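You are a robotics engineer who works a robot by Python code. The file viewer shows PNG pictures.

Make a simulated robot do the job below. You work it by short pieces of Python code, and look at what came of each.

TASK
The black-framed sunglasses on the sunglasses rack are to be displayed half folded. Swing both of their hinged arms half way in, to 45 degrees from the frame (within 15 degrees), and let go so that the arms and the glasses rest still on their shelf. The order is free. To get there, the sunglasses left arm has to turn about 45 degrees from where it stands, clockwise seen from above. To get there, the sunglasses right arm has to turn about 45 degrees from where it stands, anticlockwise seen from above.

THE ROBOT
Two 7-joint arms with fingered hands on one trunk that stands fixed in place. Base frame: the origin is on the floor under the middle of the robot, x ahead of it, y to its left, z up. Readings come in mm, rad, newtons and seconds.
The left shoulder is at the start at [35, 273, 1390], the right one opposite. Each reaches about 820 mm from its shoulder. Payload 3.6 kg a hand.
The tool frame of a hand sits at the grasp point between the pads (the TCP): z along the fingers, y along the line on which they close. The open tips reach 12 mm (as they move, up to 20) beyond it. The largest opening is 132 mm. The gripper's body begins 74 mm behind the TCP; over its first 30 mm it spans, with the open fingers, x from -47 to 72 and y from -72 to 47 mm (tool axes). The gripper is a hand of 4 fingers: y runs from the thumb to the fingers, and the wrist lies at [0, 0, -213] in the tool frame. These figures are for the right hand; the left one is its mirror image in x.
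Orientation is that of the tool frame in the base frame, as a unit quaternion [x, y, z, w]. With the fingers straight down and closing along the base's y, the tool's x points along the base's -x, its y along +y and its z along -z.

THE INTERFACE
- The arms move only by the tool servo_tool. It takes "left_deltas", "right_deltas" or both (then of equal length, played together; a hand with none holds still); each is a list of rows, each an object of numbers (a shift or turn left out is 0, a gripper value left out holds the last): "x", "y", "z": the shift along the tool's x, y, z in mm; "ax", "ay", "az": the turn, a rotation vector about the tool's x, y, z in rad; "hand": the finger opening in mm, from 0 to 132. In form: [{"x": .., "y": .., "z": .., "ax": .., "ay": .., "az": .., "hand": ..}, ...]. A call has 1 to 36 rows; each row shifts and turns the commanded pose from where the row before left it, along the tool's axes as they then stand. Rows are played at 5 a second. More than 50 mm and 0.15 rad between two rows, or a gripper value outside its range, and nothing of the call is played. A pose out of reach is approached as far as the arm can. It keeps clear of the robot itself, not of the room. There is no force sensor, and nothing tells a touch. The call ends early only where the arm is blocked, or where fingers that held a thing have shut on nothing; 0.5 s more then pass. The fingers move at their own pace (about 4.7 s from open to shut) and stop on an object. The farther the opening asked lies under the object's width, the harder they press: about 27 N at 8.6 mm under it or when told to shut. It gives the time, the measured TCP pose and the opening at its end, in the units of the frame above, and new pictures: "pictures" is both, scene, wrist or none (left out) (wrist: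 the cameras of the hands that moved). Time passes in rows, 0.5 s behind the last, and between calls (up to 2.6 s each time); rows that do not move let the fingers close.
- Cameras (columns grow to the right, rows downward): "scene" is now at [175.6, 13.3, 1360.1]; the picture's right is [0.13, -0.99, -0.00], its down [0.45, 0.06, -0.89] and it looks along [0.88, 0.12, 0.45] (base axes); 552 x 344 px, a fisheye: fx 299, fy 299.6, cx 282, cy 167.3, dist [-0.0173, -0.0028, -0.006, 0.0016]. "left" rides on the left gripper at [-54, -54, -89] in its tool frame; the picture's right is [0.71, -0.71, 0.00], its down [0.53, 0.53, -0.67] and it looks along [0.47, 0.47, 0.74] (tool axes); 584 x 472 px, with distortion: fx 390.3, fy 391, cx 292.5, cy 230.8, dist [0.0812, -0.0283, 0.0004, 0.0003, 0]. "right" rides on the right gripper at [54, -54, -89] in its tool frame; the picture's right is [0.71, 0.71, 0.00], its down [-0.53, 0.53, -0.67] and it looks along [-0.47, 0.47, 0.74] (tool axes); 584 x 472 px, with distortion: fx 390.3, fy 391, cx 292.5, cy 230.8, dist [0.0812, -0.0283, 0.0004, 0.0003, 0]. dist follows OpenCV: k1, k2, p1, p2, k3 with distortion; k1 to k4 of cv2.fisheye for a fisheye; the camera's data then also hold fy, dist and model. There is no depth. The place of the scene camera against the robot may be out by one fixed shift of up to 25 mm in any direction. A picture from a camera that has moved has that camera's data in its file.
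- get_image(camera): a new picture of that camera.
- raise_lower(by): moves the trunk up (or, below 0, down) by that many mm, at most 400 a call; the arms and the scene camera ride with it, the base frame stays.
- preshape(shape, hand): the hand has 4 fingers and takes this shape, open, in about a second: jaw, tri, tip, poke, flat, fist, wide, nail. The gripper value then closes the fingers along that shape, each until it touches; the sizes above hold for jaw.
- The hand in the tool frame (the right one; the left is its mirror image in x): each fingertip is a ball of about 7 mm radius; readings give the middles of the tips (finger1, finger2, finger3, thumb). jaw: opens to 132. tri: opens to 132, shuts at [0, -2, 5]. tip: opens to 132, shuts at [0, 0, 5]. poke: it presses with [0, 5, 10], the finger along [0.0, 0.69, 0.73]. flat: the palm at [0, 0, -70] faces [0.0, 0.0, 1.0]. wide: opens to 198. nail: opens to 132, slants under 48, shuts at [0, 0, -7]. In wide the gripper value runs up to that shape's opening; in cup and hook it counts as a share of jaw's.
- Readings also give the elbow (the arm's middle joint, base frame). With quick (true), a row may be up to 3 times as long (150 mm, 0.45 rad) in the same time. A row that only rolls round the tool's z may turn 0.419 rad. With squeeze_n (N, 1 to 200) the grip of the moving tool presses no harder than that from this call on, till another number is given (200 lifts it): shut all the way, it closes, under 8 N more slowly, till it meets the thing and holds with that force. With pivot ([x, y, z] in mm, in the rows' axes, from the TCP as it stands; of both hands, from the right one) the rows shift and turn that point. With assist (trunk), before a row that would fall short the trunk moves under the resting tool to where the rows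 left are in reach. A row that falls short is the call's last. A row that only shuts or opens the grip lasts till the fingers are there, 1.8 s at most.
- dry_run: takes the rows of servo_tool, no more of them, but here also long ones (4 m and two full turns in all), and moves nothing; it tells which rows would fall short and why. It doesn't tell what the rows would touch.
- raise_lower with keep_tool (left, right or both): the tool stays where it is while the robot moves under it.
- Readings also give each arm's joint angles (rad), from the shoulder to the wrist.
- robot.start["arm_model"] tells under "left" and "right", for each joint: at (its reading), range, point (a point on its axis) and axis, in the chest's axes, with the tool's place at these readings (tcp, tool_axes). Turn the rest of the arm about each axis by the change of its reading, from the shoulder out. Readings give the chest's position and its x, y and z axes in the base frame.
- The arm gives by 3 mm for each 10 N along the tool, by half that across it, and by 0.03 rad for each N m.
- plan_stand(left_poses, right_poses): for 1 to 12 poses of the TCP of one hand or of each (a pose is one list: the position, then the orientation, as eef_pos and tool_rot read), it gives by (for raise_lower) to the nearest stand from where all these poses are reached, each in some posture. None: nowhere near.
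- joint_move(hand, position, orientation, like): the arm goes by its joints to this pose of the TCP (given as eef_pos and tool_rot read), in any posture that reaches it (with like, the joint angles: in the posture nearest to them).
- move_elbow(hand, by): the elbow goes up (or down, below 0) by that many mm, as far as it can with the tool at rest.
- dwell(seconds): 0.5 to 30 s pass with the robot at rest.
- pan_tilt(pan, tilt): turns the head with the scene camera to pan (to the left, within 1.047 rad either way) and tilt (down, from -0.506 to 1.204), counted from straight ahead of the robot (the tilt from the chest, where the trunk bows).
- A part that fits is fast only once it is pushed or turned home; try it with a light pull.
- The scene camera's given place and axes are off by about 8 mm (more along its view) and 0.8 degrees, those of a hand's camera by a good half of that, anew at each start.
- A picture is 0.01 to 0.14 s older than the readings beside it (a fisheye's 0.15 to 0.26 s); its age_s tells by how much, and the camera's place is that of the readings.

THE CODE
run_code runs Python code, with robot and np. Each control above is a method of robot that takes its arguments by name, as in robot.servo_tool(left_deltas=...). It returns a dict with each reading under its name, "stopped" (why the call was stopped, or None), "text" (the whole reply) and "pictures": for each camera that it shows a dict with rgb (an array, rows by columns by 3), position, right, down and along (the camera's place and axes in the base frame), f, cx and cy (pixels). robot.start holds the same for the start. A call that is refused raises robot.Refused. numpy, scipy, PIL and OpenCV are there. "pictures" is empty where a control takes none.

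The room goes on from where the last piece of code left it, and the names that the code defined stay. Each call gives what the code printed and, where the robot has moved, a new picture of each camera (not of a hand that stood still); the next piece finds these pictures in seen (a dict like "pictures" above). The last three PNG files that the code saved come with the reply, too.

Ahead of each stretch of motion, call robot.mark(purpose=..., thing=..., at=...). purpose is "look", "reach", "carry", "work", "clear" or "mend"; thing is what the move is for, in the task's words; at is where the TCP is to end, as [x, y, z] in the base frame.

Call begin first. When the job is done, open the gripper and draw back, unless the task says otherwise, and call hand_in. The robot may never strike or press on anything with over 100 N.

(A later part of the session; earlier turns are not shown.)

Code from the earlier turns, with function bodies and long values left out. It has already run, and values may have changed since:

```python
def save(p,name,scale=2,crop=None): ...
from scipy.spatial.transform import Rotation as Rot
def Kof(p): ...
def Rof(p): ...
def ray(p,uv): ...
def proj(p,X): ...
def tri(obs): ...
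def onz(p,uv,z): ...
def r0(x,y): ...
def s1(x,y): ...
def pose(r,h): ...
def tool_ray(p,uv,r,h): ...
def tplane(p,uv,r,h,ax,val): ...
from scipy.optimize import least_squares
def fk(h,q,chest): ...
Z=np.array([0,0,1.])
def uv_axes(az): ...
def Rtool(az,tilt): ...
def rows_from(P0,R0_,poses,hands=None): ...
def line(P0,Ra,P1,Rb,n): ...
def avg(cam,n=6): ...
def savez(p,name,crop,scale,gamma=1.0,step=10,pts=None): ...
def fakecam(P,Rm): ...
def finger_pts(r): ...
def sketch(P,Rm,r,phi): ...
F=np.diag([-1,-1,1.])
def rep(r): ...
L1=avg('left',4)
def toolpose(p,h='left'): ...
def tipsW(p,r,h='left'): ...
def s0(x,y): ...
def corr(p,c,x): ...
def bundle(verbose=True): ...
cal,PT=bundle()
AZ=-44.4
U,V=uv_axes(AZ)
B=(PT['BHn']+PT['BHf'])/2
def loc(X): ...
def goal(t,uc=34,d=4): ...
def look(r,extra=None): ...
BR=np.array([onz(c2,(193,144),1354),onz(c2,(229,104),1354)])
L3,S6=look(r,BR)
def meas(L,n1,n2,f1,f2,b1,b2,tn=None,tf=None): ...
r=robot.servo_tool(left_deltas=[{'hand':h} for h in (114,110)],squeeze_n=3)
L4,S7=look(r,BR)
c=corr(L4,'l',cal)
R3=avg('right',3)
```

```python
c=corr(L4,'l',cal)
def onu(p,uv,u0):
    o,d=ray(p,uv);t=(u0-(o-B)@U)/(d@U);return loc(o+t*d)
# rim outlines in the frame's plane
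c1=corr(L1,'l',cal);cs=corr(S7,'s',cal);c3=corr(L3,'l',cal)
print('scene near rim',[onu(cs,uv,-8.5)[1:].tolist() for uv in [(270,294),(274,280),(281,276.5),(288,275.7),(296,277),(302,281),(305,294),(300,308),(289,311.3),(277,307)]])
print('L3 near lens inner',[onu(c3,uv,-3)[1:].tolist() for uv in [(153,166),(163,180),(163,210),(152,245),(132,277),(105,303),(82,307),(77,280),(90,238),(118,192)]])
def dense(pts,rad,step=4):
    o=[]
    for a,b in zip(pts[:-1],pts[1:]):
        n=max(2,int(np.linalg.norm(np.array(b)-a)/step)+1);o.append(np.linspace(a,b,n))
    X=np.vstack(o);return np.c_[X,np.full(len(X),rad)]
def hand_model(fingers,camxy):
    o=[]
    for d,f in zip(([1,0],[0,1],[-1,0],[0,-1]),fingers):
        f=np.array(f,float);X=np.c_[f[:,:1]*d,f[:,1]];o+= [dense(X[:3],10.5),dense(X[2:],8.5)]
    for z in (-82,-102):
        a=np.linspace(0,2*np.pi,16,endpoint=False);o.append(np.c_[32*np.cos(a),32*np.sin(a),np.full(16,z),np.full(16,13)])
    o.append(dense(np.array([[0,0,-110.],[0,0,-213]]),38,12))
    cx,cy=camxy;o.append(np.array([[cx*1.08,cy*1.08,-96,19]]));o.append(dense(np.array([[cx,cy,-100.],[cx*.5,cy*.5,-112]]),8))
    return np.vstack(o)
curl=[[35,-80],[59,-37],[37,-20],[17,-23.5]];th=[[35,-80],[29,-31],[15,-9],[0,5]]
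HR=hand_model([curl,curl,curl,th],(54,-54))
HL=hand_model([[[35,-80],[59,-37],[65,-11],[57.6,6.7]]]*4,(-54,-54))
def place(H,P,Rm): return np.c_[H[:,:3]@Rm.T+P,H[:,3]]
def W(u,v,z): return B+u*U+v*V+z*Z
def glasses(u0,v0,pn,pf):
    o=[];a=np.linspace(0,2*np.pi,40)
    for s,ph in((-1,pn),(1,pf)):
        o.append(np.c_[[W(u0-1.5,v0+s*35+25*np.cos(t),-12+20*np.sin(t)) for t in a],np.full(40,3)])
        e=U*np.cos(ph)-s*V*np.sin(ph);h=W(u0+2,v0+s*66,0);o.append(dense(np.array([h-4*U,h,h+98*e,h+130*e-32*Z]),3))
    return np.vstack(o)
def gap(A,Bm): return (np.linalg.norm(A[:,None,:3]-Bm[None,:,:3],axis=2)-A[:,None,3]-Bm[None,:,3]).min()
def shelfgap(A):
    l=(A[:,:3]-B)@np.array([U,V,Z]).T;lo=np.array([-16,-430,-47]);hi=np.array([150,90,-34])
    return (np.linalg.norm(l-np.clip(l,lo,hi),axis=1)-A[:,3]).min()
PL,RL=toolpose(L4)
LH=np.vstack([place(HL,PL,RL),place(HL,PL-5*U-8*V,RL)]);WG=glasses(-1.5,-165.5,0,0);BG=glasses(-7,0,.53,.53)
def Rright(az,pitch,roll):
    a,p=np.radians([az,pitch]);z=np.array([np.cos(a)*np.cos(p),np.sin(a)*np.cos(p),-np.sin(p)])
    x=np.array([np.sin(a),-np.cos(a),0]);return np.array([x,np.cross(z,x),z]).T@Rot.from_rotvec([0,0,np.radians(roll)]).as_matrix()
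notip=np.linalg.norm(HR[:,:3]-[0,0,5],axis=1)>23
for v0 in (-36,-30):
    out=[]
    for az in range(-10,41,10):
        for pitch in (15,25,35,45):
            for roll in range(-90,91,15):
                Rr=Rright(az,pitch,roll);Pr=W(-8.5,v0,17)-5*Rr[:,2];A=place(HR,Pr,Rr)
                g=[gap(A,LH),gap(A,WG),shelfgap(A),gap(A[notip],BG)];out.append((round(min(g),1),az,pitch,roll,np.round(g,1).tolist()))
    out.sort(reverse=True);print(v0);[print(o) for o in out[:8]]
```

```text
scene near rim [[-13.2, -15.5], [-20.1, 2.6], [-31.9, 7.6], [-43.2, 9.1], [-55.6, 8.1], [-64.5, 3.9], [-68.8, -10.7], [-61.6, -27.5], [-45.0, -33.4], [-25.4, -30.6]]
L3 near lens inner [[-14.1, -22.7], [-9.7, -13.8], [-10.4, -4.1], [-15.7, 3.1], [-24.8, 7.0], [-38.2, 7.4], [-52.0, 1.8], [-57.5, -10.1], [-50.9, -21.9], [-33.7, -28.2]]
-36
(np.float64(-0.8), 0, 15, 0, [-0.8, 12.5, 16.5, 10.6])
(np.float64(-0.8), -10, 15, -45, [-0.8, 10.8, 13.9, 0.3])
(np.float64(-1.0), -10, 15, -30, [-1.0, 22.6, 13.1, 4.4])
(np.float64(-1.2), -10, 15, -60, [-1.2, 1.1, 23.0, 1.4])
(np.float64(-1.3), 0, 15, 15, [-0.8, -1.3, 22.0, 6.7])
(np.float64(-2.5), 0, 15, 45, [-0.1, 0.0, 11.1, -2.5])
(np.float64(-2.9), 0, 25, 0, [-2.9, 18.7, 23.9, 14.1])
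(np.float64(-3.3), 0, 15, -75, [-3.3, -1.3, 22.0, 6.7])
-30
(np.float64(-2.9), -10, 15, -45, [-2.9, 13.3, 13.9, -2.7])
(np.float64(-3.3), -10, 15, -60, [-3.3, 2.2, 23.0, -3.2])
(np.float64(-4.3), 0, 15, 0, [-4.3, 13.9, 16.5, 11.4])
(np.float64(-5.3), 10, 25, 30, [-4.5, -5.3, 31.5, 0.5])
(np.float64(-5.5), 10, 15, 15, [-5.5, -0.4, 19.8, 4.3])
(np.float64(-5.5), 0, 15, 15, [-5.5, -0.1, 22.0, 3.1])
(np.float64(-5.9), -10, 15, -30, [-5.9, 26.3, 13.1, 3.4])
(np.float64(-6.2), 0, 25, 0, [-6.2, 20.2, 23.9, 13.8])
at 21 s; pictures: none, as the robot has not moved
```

```python
def hpose(C,psi,tilt):
    Rm=Rtool(AZ-psi,tilt)@F;return W(*C)-6*Rm[:,2],Rm
def fingers(r):
    rs=[50,57.4,65.3,72.8,83.2]
    return [[35,-80],[np.interp(r,rs,[59,59,59,59,65]),np.interp(r,rs,[-37,-37,-37,-37,-41])],[np.interp(r,rs,[62,65,67.5,70,78]),np.interp(r,rs,[-10,-11,-12,-13,-18])],[r,np.interp(r,rs,[6,6.7,6.3,5,-1])]]
def gl2(Pn,Pf,an,af):
    Pn,Pf=W(*Pn,0),W(*Pf,0);v=(Pf-Pn)/np.linalg.norm(Pf-Pn);u=np.cross(v,Z);M=(Pn+Pf)/2;o=[];a=np.linspace(0,2*np.pi,60)
    for s,Pp,ph in((-1,Pn,an),(1,Pf,af)):
        o.append(np.c_[[M-8.5*u+(s*35.5+25.5*np.cos(t))*v+(-12+20*np.sin(t))*Z for t in a],np.full(60,2.5)])
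        e=U*np.cos(np.radians(ph))+V*np.sin(np.radians(ph))
        o+=[dense(np.array([Pp,Pp+92*e,Pp+124*e-32*Z]),1.8,2),dense(np.array([Pp-8*u,Pp]),2.3,2),np.array([np.r_[Pp-8*u,3.8]])]
    return np.vstack(o)
Pn,Pf=np.array([-0.2,-66.9]),np.array([1.2,65.5])
BG=gl2(Pn,Pf,30.1,-30.7);WG=gl2((6.5,-231.7),(6.5,-99.7),0,0)
psi=36;e=np.array([np.sin(np.radians(psi)),np.cos(np.radians(psi))]);lean=np.array([e[1],-e[0]])
K=Pn+[-10.8,-2.8];n=np.array([np.sin(np.radians(30.7)),np.cos(np.radians(30.7))])
Lc=((Pf-K)@n+10.5)/(e@n);C1=np.r_[K+(Lc-9)/2*e+(1.6-.6)*lean,-4.5];print(Lc,(Lc+9)/2,C1)
C0=((PL+6*RL[:,2])-B)@np.array([U,V,Z]).T;print(C0)
N=10;path=[(PL,RL)]*2
for i in range(1,N+1):
    s=i/N;s=s*s*(3-2*s);C=C0+(C1-C0)*s+np.array([0,-1.5,0])*np.sin(np.pi*s);path.append(hpose(C,psi*s,18+4*s))
for i,(Pp,Rp) in enumerate(path):
    r_=min(75.5,57.4+3*(i+1));A=place(hand_model([fingers(r_)]*4,(-54,-54)),Pp,Rp)
    print(i,r_,np.round([gap(A,BG),gap(A,WG),shelfgap(A)],1),loc(Pp+Rp@[0,r_,4]),np.linalg.norm(Pp-213*Rp[:,2]-[35,273,1430]).round())
for r_ in(71,65,59): 
    A=place(hand_model([fingers(r_)]*4,(-54,-54)),*path[-1]);print(r_,shelfgap(A).round(1))
rows=rows_from(PL,RL,path,[137]*len(path))
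print(robot.dry_run(left_deltas=rows)['text'])
```

```text
133.5516242198982 71.2758121099491 [ 26.41382093 -19.90559492  -4.5       ]
[33.18069272 -0.58459803 -7.01894473]
0 60.4 [ 2.1 22.2  2.8] [ 32.7 -61.   -5.1] 587.0
1 63.4 [ 3.9 21.4  4.6] [ 32.7 -64.   -5.1] 587.0
2 66.4 [ 5.5 20.1  6.9] [ 31.2 -67.6  -5. ] 587.0
3 69.4 [ 6.3 17.4  9.8] [ 27.3 -72.3  -4.9] 586.0
4 72.4 [ 6.1 12.7 12.6] [ 21.3 -77.3  -4.6] 585.0
5 75.4 [ 6.   7.7 15.5] [ 13.6 -82.1  -4.2] 584.0
6 75.5 [ 4.3  5.9 14.5] [  5.8 -83.3  -3.9] 584.0
7 75.5 [ 3.   4.3 12.9] [ -1.7 -83.5  -3.5] 585.0
8 75.5 [ 2.   6.3 10.9] [ -8.5 -82.9  -3.2] 587.0
9 75.5 [2.7 9.7 9. ] [-13.8 -81.8  -2.9] 589.0
10 75.5 [ 3.8 12.5  7.5] [-17.3 -80.9  -2.7] 590.0
11 75.5 [ 3.8 13.6  6.9] [-18.6 -80.5  -2.6] 591.0
71 3.1
65 -0.6
59 -1.5
every row is in reach
left fingertips at the last pose, as now bent (base frame): [[570.0, 11.0, 1326.0], [522.0, -50.0, 1349.0], [587.0, -93.0, 1369.0], [635.0, -31.0, 1349.0]]
at 21 s; pictures: scene
```

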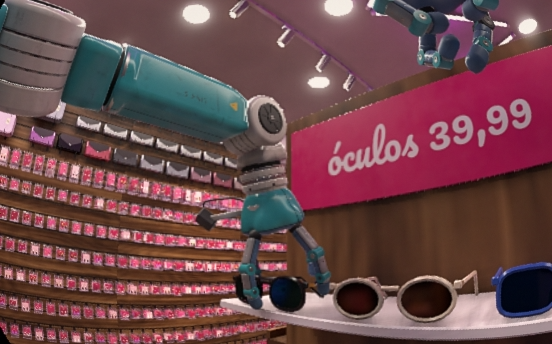

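```python
psi=35;e=np.array([np.sin(np.radians(psi)),np.cos(np.radians(psi))]);lean=np.array([e[1],-e[0]])
Lc=((Pf-K)@n+10.5)/(e@n);C1=np.r_[K+(Lc-9)/2*e+(1.6-.6)*lean,-4.5]
N=10;path=[(PL,RL)]*2
for i in range(1,N+1):
    s=i/N;s=s*s*(3-2*s);C=C0+(C1-C0)*s+np.array([0,-2,0])*np.sin(np.pi*s**1.6);path.append(hpose(C,psi*s,18+2*s))
g=[]
for i,(Pp,Rp) in enumerate(path):
    A=place(hand_model([fingers(min(75.5,57.4+3*(i+1)))]*4,(-54,-54)),Pp,Rp);g.append([gap(A,BG),gap(A,WG),shelfgap(A)])
print(np.min(g,0).round(1),[shelfgap(place(hand_model([fingers(r_)]*4,(-54,-54)),*hpose(C1-np.r_[e,0]*sh,psi,20))).round(1) for r_,sh in((71,0),(65,1.5),(59,3))])
rows=rows_from(PL,RL,path,[137]*len(path))
t=robot.dry_run(left_deltas=rows)['text'];assert t.startswith('every') and np.min(g)>1.5,t
robot.mark(purpose="reach",thing="sunglasses left arm",at=[float(x) for x in path[-1][0].round()])
r=robot.servo_tool(left_deltas=rows);cmd=path[-1];last=r;rep(r)
L5,S8=look(r,np.array([W(*K,3),W(*K,-3),W(-9.1,-8,0),W(-8.5,10.5,0),W(78.8,-21.3,0),W(80.9,18.2,0)]));L5r=r
```

```text
[2.1 3.6 2.8] [np.float64(6.1), np.float64(3.1), np.float64(1.8)]
stopped None pos [ 578.   -37.8 1353.7] err [ 0.3 -1.1 -0.2] [-0.29  0.14 -0.33] w 132.6 [[-74.5, -0.4, 4.3], [-0.5, 74.7, 4.5], [75.0, -0.2, 2.9], [-0.8, -75.8, 4.2]] [1.93, 0.253, -1.573, 0.581, -0.89, 1.395, 0.878] [1.3, 0.9, 1396.0]
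tool off [ 1.  -0.   0.4] tips [[-31.1, 22.3, -28.3], [-17.6, -79.1, -2.8], [83.0, -58.4, 24.8], [68.8, 44.1, -2.7]]
at 25 s; pictures: scene, left, a.png, c.png
```

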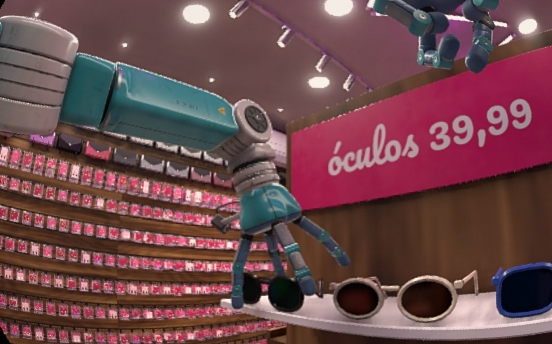

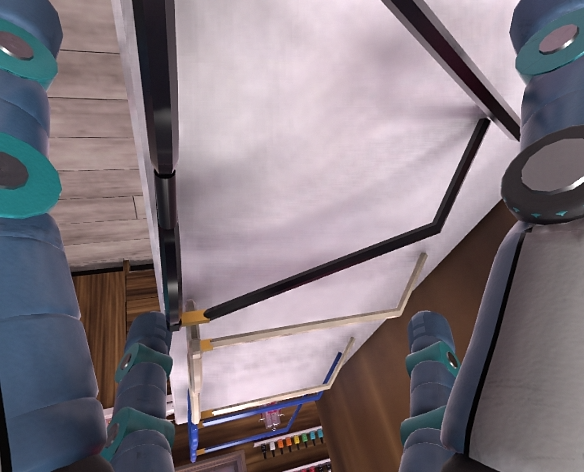

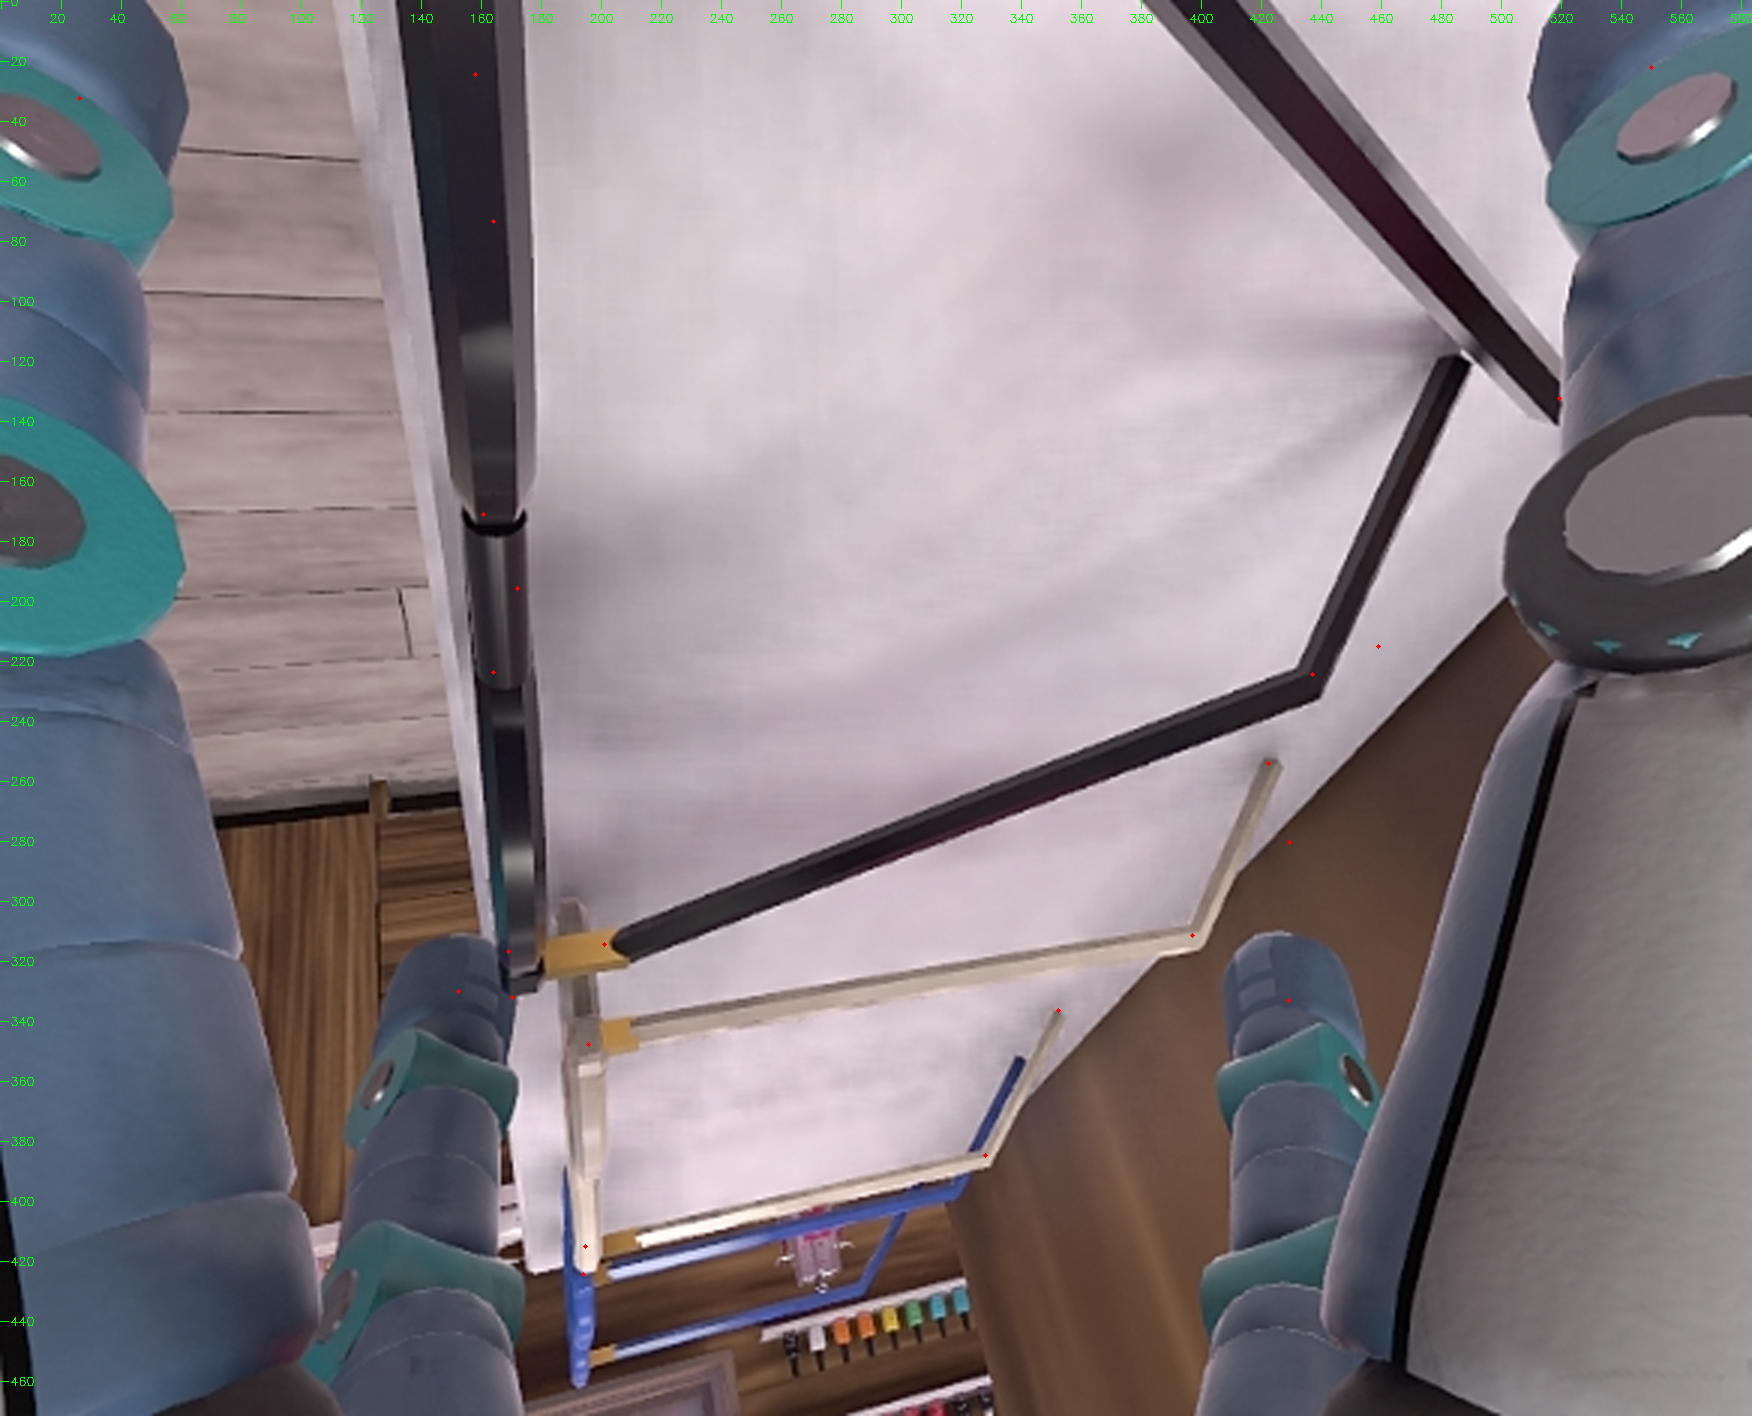

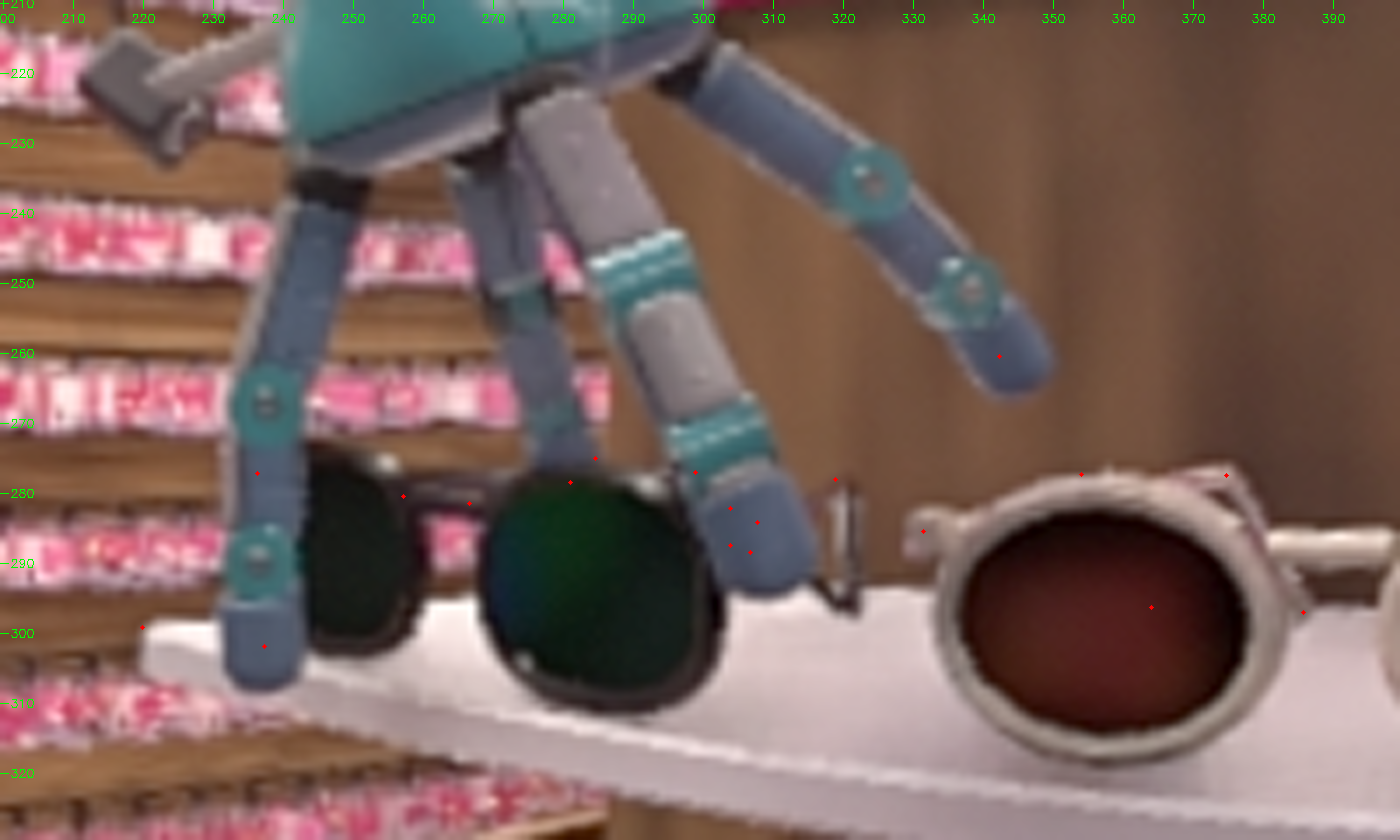

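```python
robot.mark(purpose="work",thing="sunglasses left arm",at=[float(x) for x in cmd[0].round()])
def slide(dW,hands,**kw):
    global cmd,last
    n_=len(hands);ps=[(cmd[0]+dW*(i+1)/n_,cmd[1]) for i in range(n_)]
    r=robot.servo_tool(left_deltas=rows_from(*cmd,ps,hands),**kw);cmd=ps[-1];last=r;rep(r);return r
eW=e[0]*U+e[1]*V
r=slide(-1.5*eW-0.7*Z,[133,129,125,121],squeeze_n=3)
ref=np.array([W(*K,3),W(*K,-3),W(-9.1,-8,0),W(-8.5,10.5,0),W(78.8,-21.3,0),W(80.9,18.2,0)])
L6,S9=look(r,ref);L6r=r
```

```text
stopped None pos [ 575.3  -36.9 1354. ] err [-1.   0.   0.8] [-0.3   0.15 -0.25] w 120.0 [[-66.6, 0.5, 5.5], [0.4, 66.8, 4.5], [67.3, 0.4, 5.3], [0.0, -66.6, 5.2]] [1.932, 0.267, -1.574, 0.614, -0.892, 1.382, 0.895] [1.2, 1.2, 1396.0]
tool off [-0.6 -0.4  1.4] tips [[-27.2, 14.2, -26.3], [-14.0, -75.9, -2.0], [75.8, -57.7, 20.2], [62.5, 33.4, -3.2]]
at 27 s; pictures: scene, left, a.png, c.png
```

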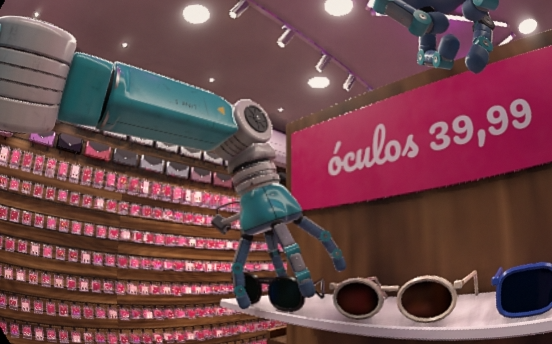

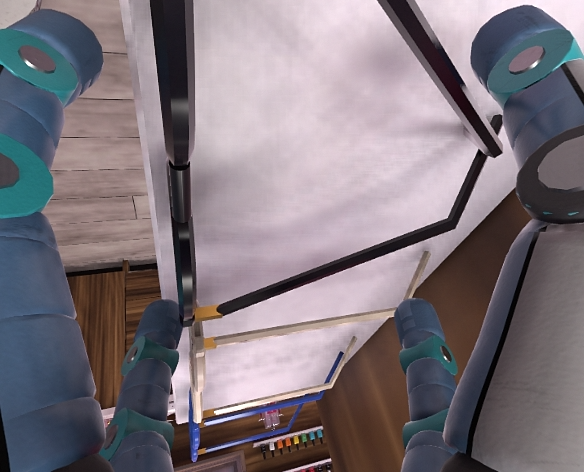

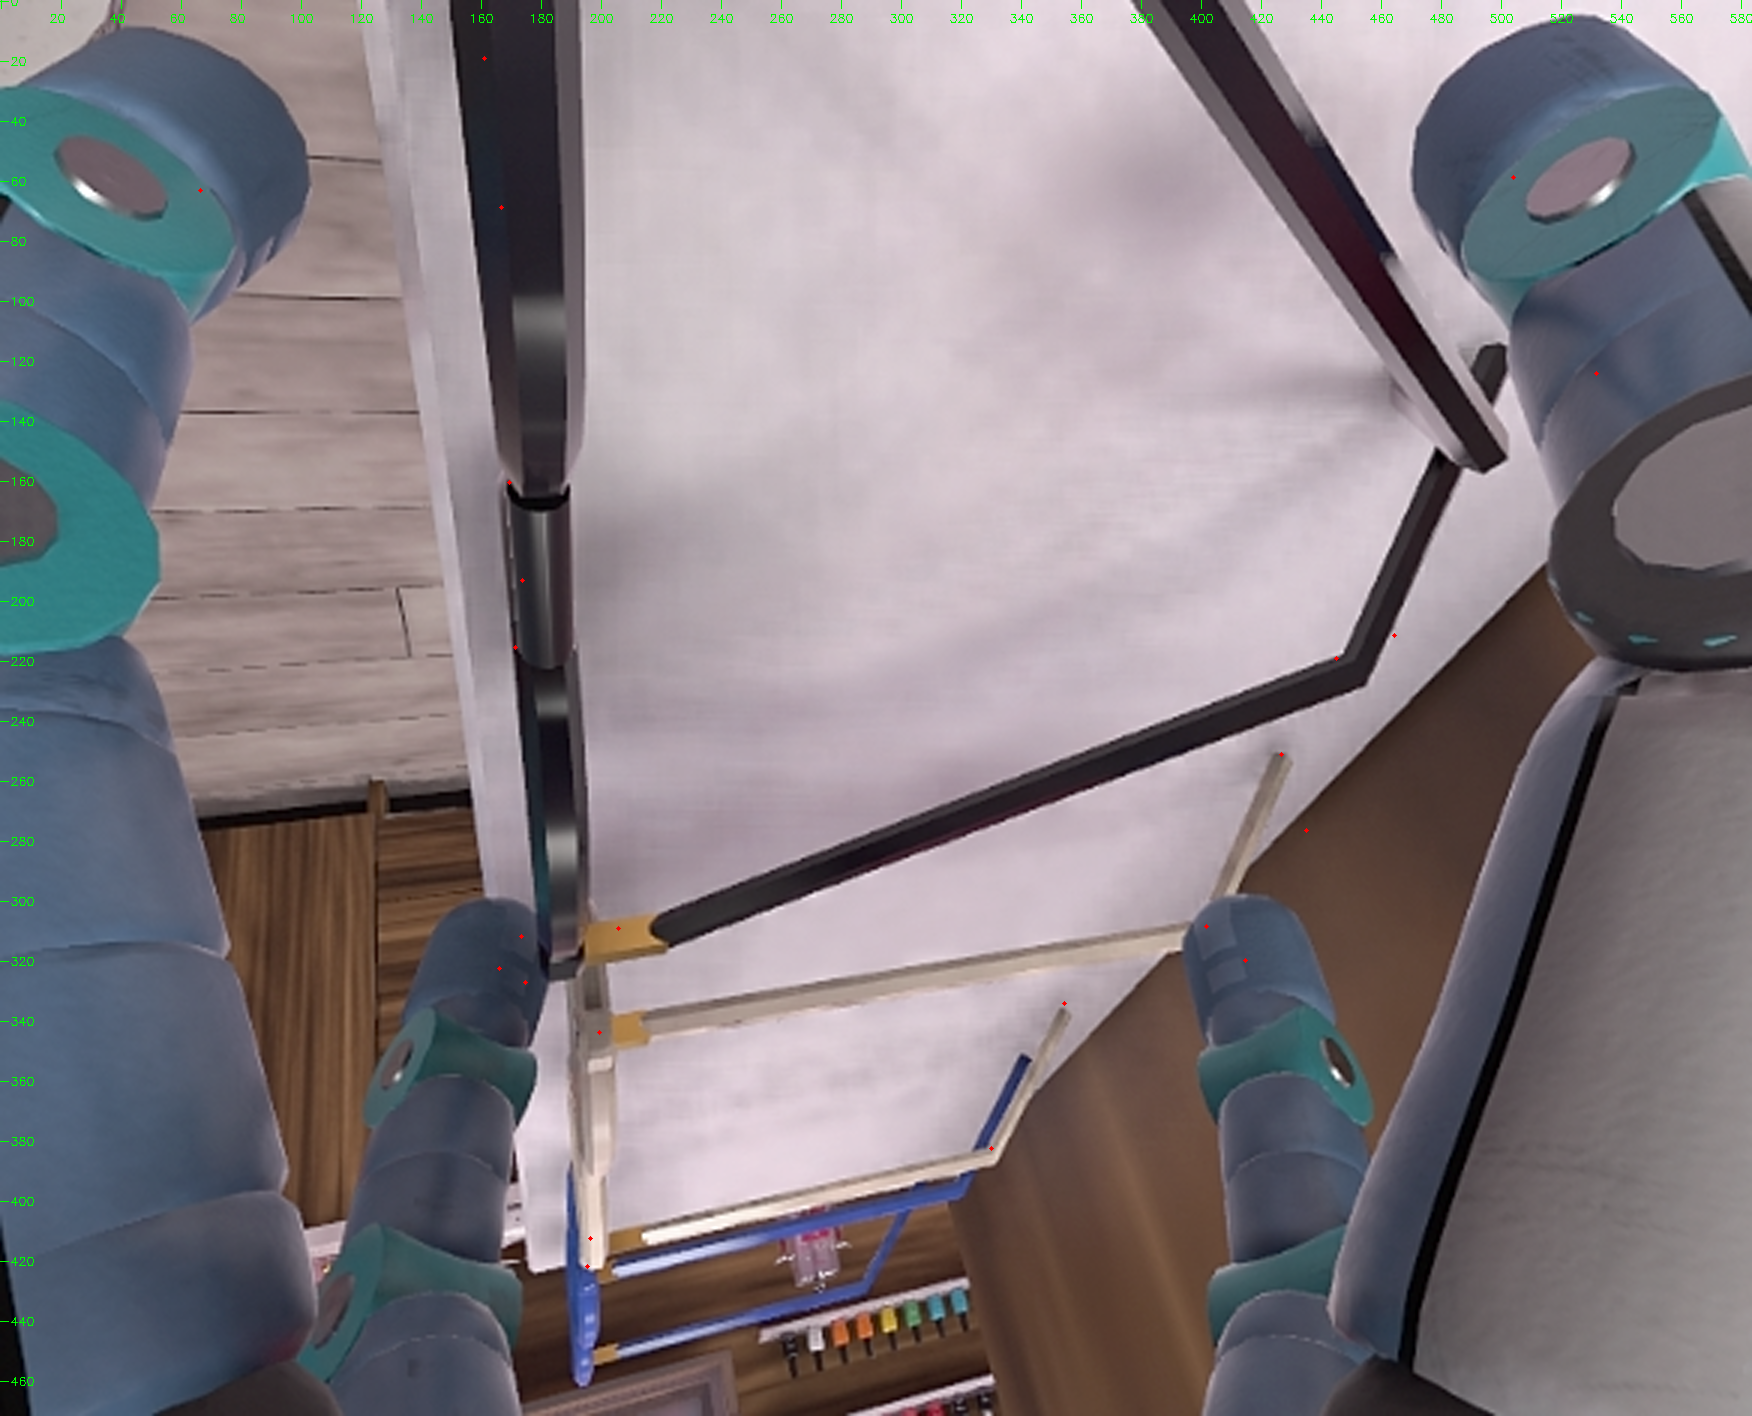

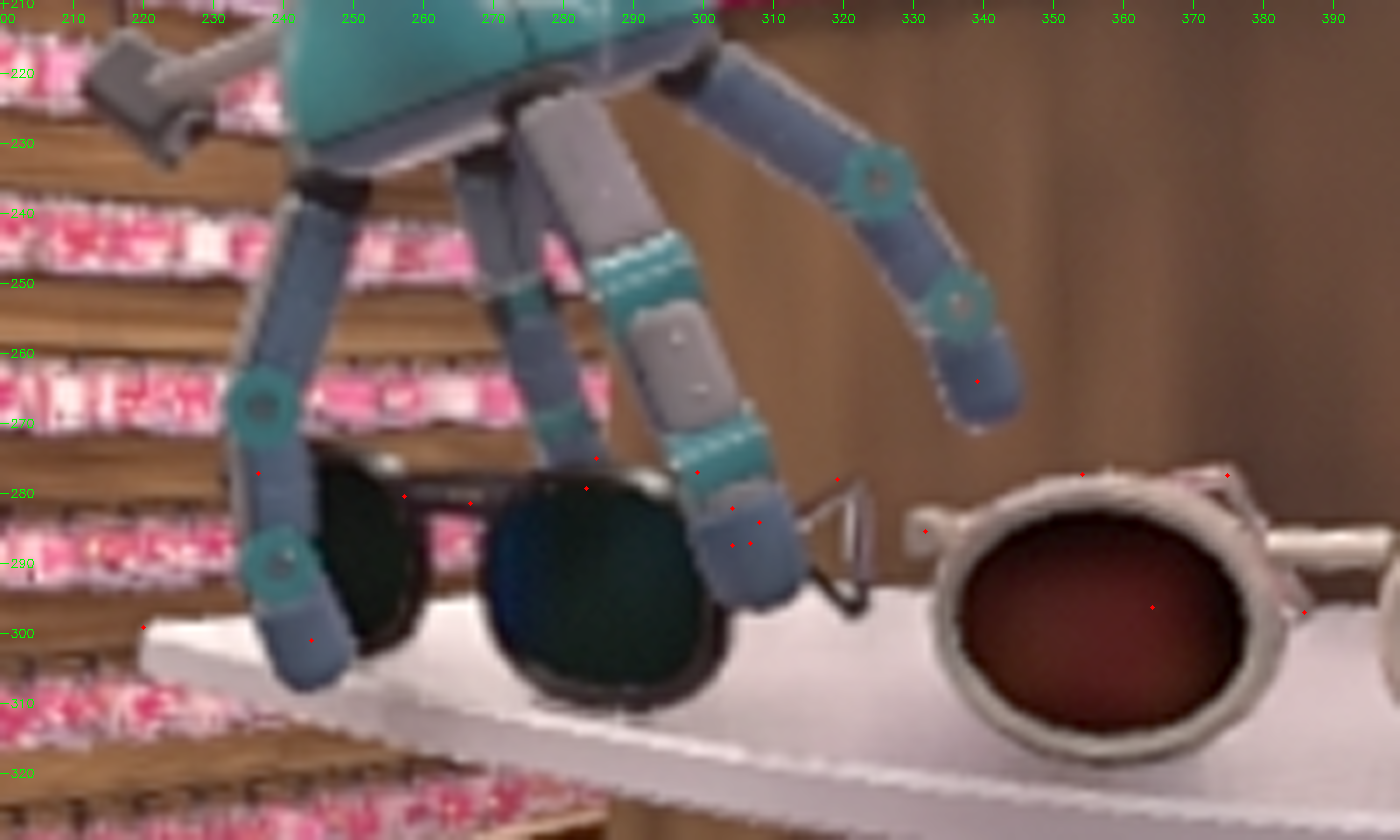

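```python
meas(L5,(208,314.5),(436,226.5),(397,0),(500,116),(167,226),(165,172))
meas(L6,(221,309.5),(451,223),(391,0),(497,153),(181,219),(179,164),(498,116),(467,131))
savez(L6,'a.png',(400,70,540,200),9,0.7,10)
```

```text
near [  2.7 -66.6   0. ] [ 79.1 -22.5   0. ] 30.0 far [31.4 47.5  0. ] [70.7 23.6  0. ] -31.3 bridge [-8.5 -9.   0. ] [-7.7 10.2  0. ]
near [  5.9 -67.7   0. ] [ 83.  -24.2   0. ] 29.4 far [28.6 44.7  0. ] [77.6  8.4  0. ] -36.5 bridge [-6.9 -9.8  0. ] [-6.6  9.4  0. ]
tips [108.7  -5.1 -31.8] [ 99.6 -11.6 -31.8]
at 27 s; pictures: a.png
```

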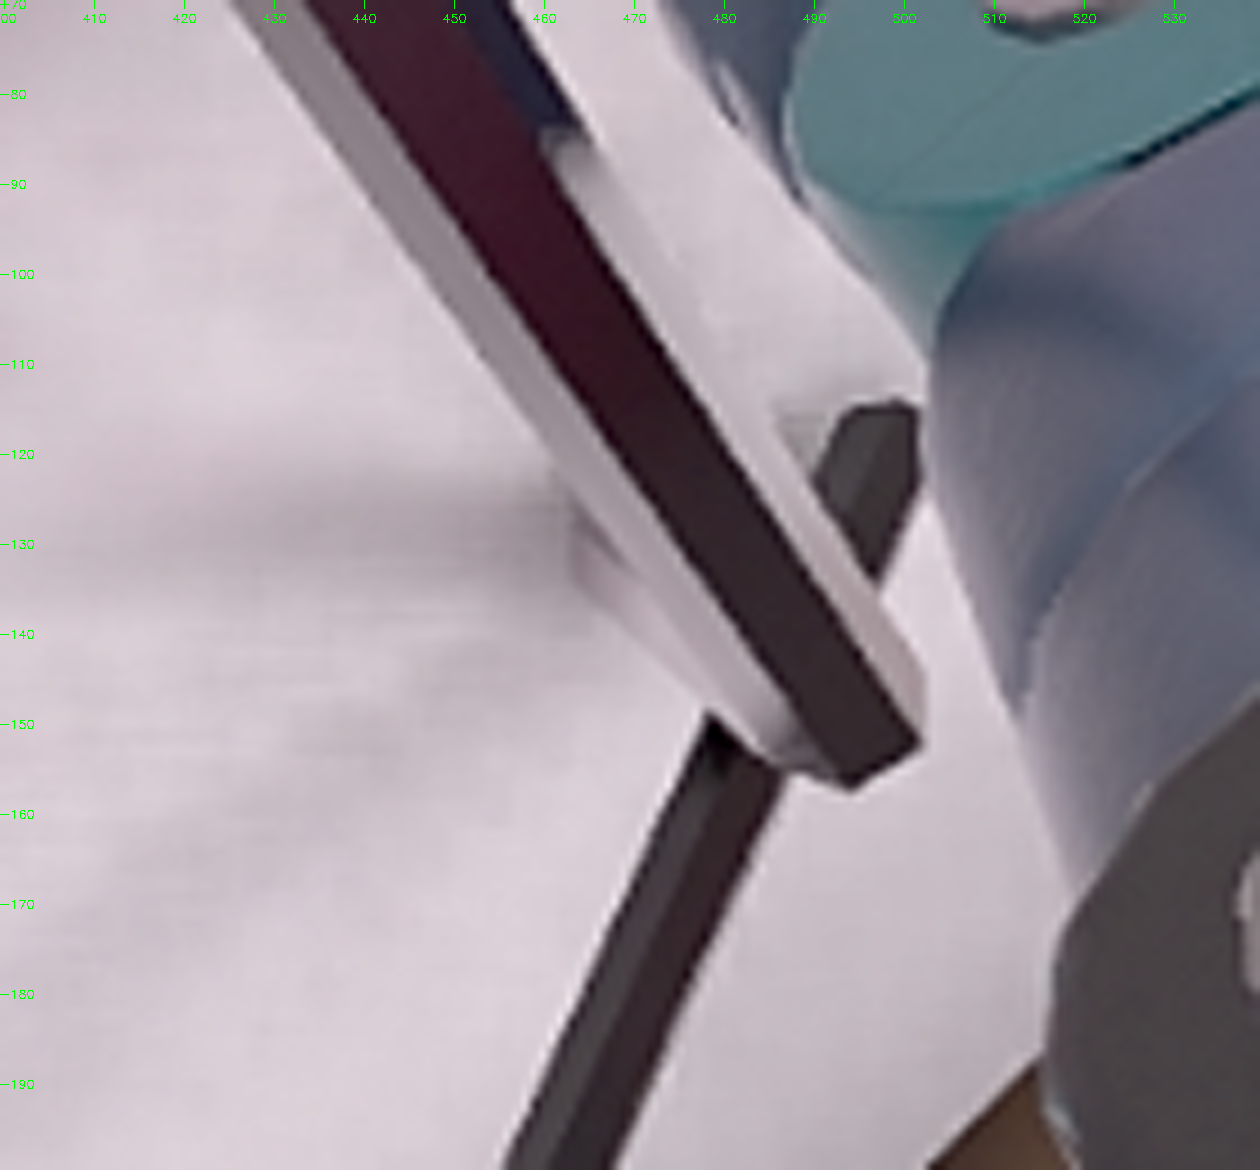

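```python
r=slide(-0.5*Z,[117,113],squeeze_n=3)
L7,S10=look(r,ref);L7r=r
```

```text
stopped None pos [ 575.3  -37.  1353.8] err [-1.  -0.1  1.1] [-0.3   0.15 -0.25] w 109.8 [[-59.6, 0.2, 6.0], [0.1, 58.2, 6.3], [59.4, 0.1, 6.4], [-0.1, -61.6, 5.7]] [1.932, 0.265, -1.574, 0.614, -0.892, 1.382, 0.895] [1.3, 1.2, 1396.0]
tool off [-0.7 -0.5  1.7] tips [[-21.4, 10.5, -24.6], [-8.7, -69.2, -4.0], [70.3, -53.6, 16.2], [59.8, 29.1, -3.9]]
at 28 s; pictures: scene, left, a.png, c.png
```

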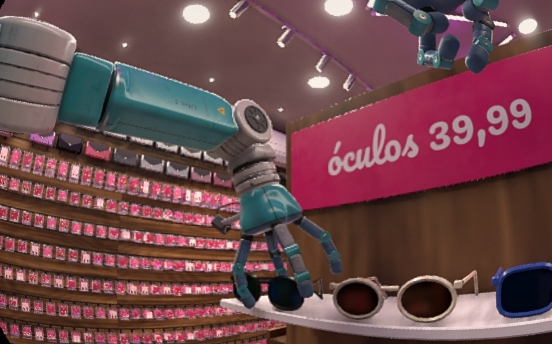

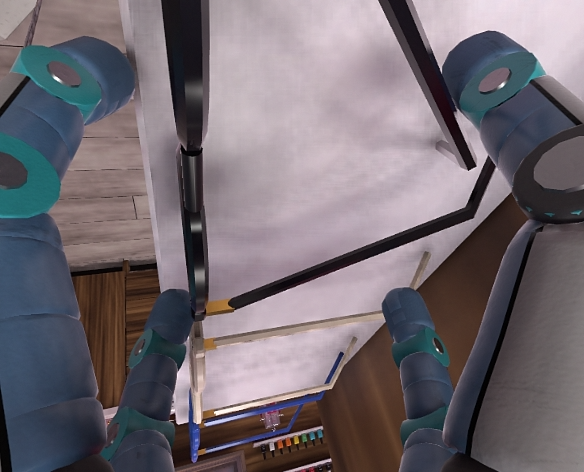

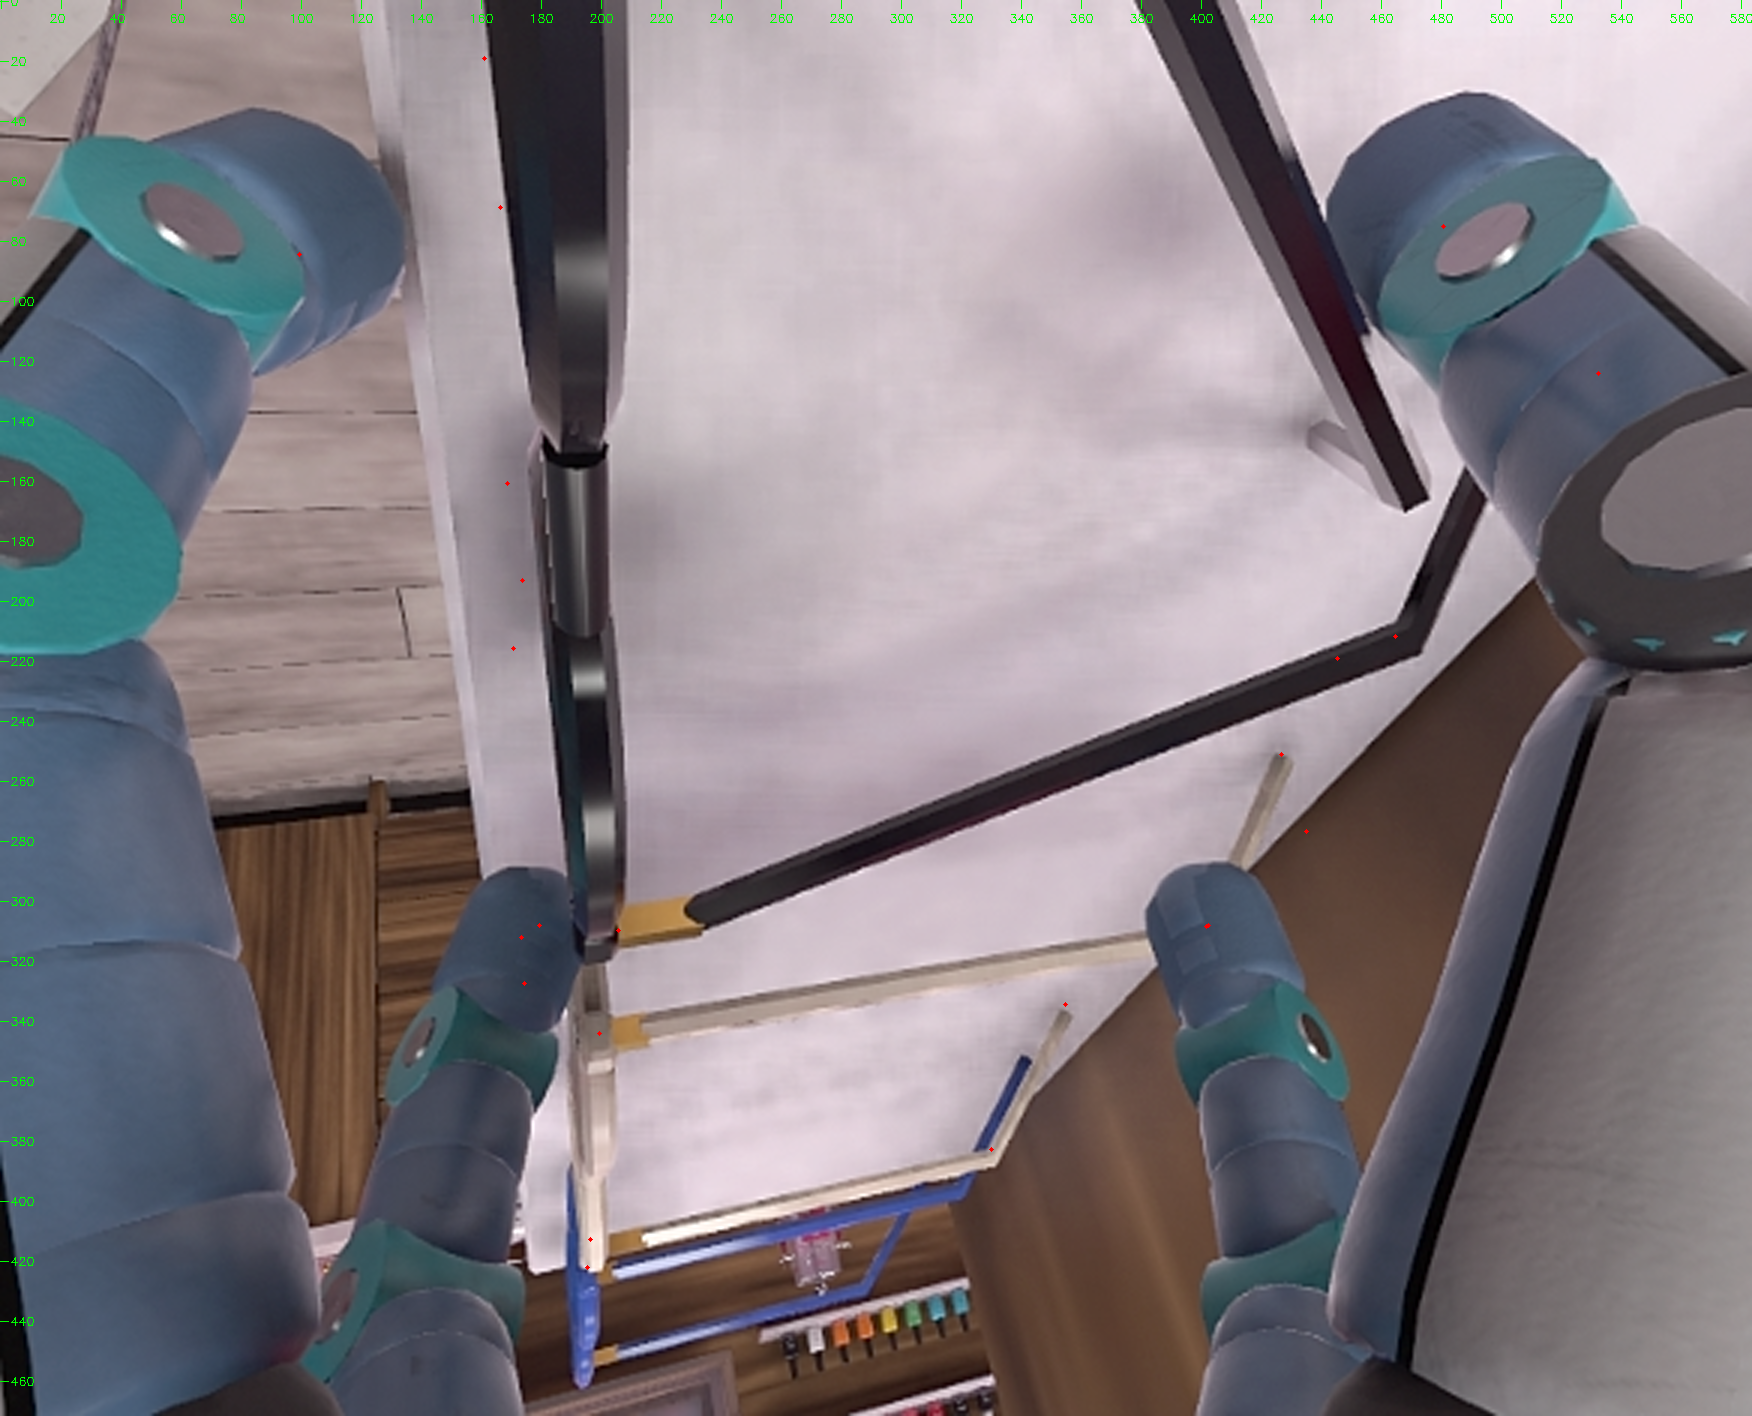

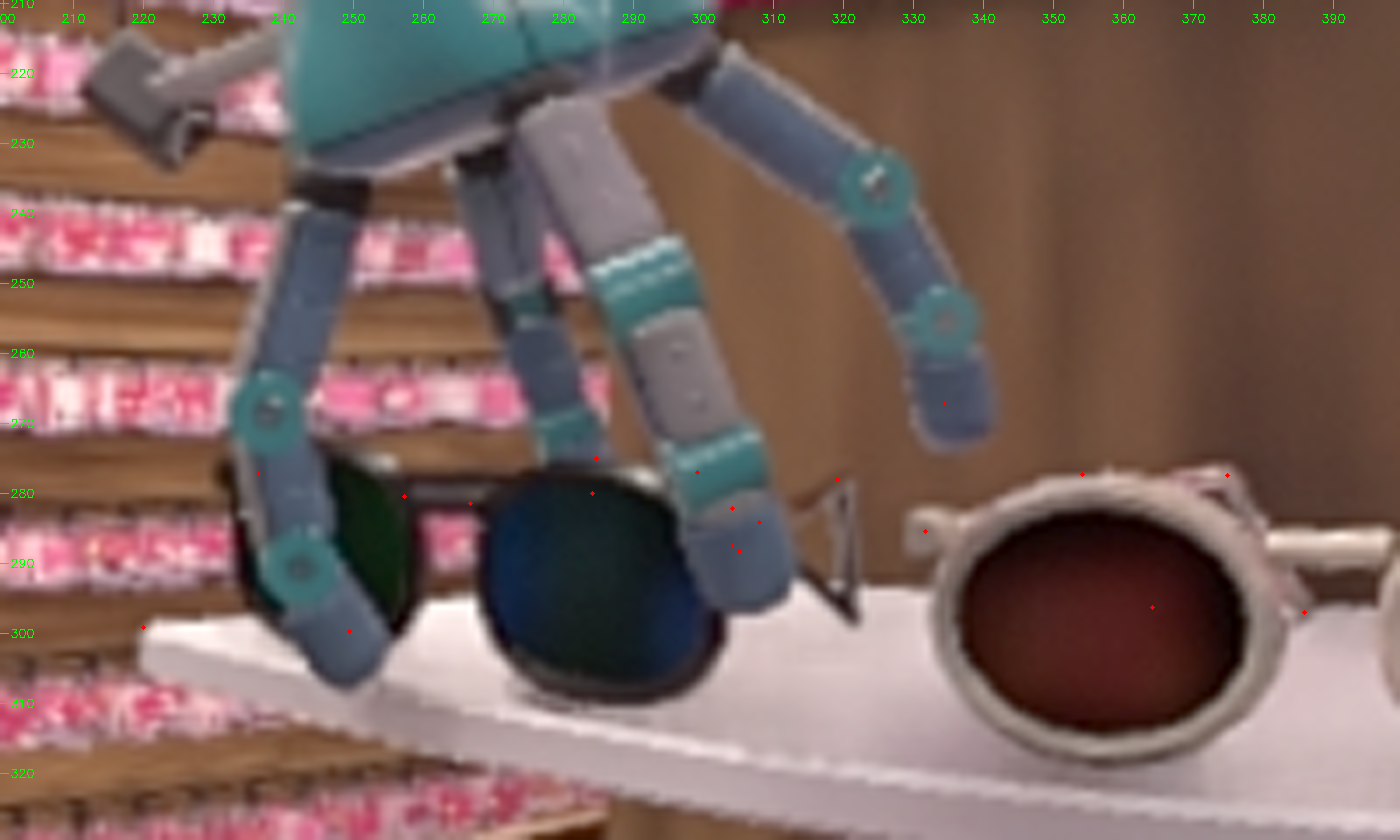

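```python
meas(L7,(233,302.5),(469.5,212),(394.5,0),(469,166),(194,208),(191.5,150),(498,116),(439,145))
def model(x):
    # x: u,v,z of pivot-line middle, rotvec (deg, about u,v,z), near fold, far fold
    Rm=Rot.from_rotvec(np.radians(x[3:6])).as_matrix();o={}
    for s,k,ph in((-1,'n',x[6]),(1,'f',x[7])):
        ph=np.radians(ph);d=np.array([np.cos(ph),-s*np.sin(ph),0]);inn=np.array([-np.sin(ph),-s*np.cos(ph),0]);p=np.array([0,s*66.2,0])
        o['p'+k]=p;o['b'+k]=p+91.5*d;o['t'+k]=p+123*d+1.5*inn-[0,0,31.8];o['h'+k]=p-[8,0,0];o['br'+k]=np.array([-8.7,s*9.3,0]);o['m'+k]=p+45*d
        o['top'+k]=np.array([-8.7,s*35.5,7.5])
    return {k:W(*(Rm@v+x[:3])) for k,v in o.items()}
def fitg(L,pts,lines,x0,flat=.7):
    c=corr(L,'l',cal)
    def res(x):
        m=model(x);o=[(proj(c,m[k])[0]-uv)/2 for k,uv in pts.items()]
        for a,b,uv in lines:
            oo,d=ray(c,uv);nn=np.cross(m[a]-oo,m[b]-oo);o.append([390*d@nn/np.linalg.norm(nn)/1.5])
        return np.concatenate(o+[x[2:5]/flat])
    s=least_squares(res,np.array(x0,float));print(s.x.round(1),'rms',np.sqrt(np.mean(s.fun**2)).round(2));return s.x
x5=fitg(L5,{'bn':(436,226.5),'brn':(167,226),'brf':(165,172),'tn':(484,120),'hn':(174,322)},[('pn','bn',(215,312)),('pf','bf',(397,0)),('pf','bf',(500,116)),('topn','topf',(155,40))],[0,0,0,0,0,0,30,30])
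x7=fitg(L7,{'bn':(469.5,212),'brn':(194,208),'brf':(191.5,150),'bf':(469,166),'tf':(439,145),'hn':(199,311)},[('pn','bn',(240,300)),('pf','bf',(394.5,0)),('topn','topf',(186,30))],[5,3,0,0,0,0,30,44],1.5)
```

```text
near [ 10.1 -62.8   0. ] [ 86.6 -18.5   0. ] 30.1 far [29.1 44.7  0. ] [71.4  4.   0. ] -43.9 bridge [-3.6 -5.6  0. ] [-3.9 13.3  0. ]
tips [108.5  -5.1 -31.8] [ 91.1 -18.  -31.8]
[ 0.5 -0.4 -0.2 -0.8 -0.5 -1.5 31.7 30.3] rms 0.57
[ 4.7  3.7  0.1 -0.9 -0.6  1.  29.1 45.4] rms 0.61
at 28 s; pictures: none, as the robot has not moved
```

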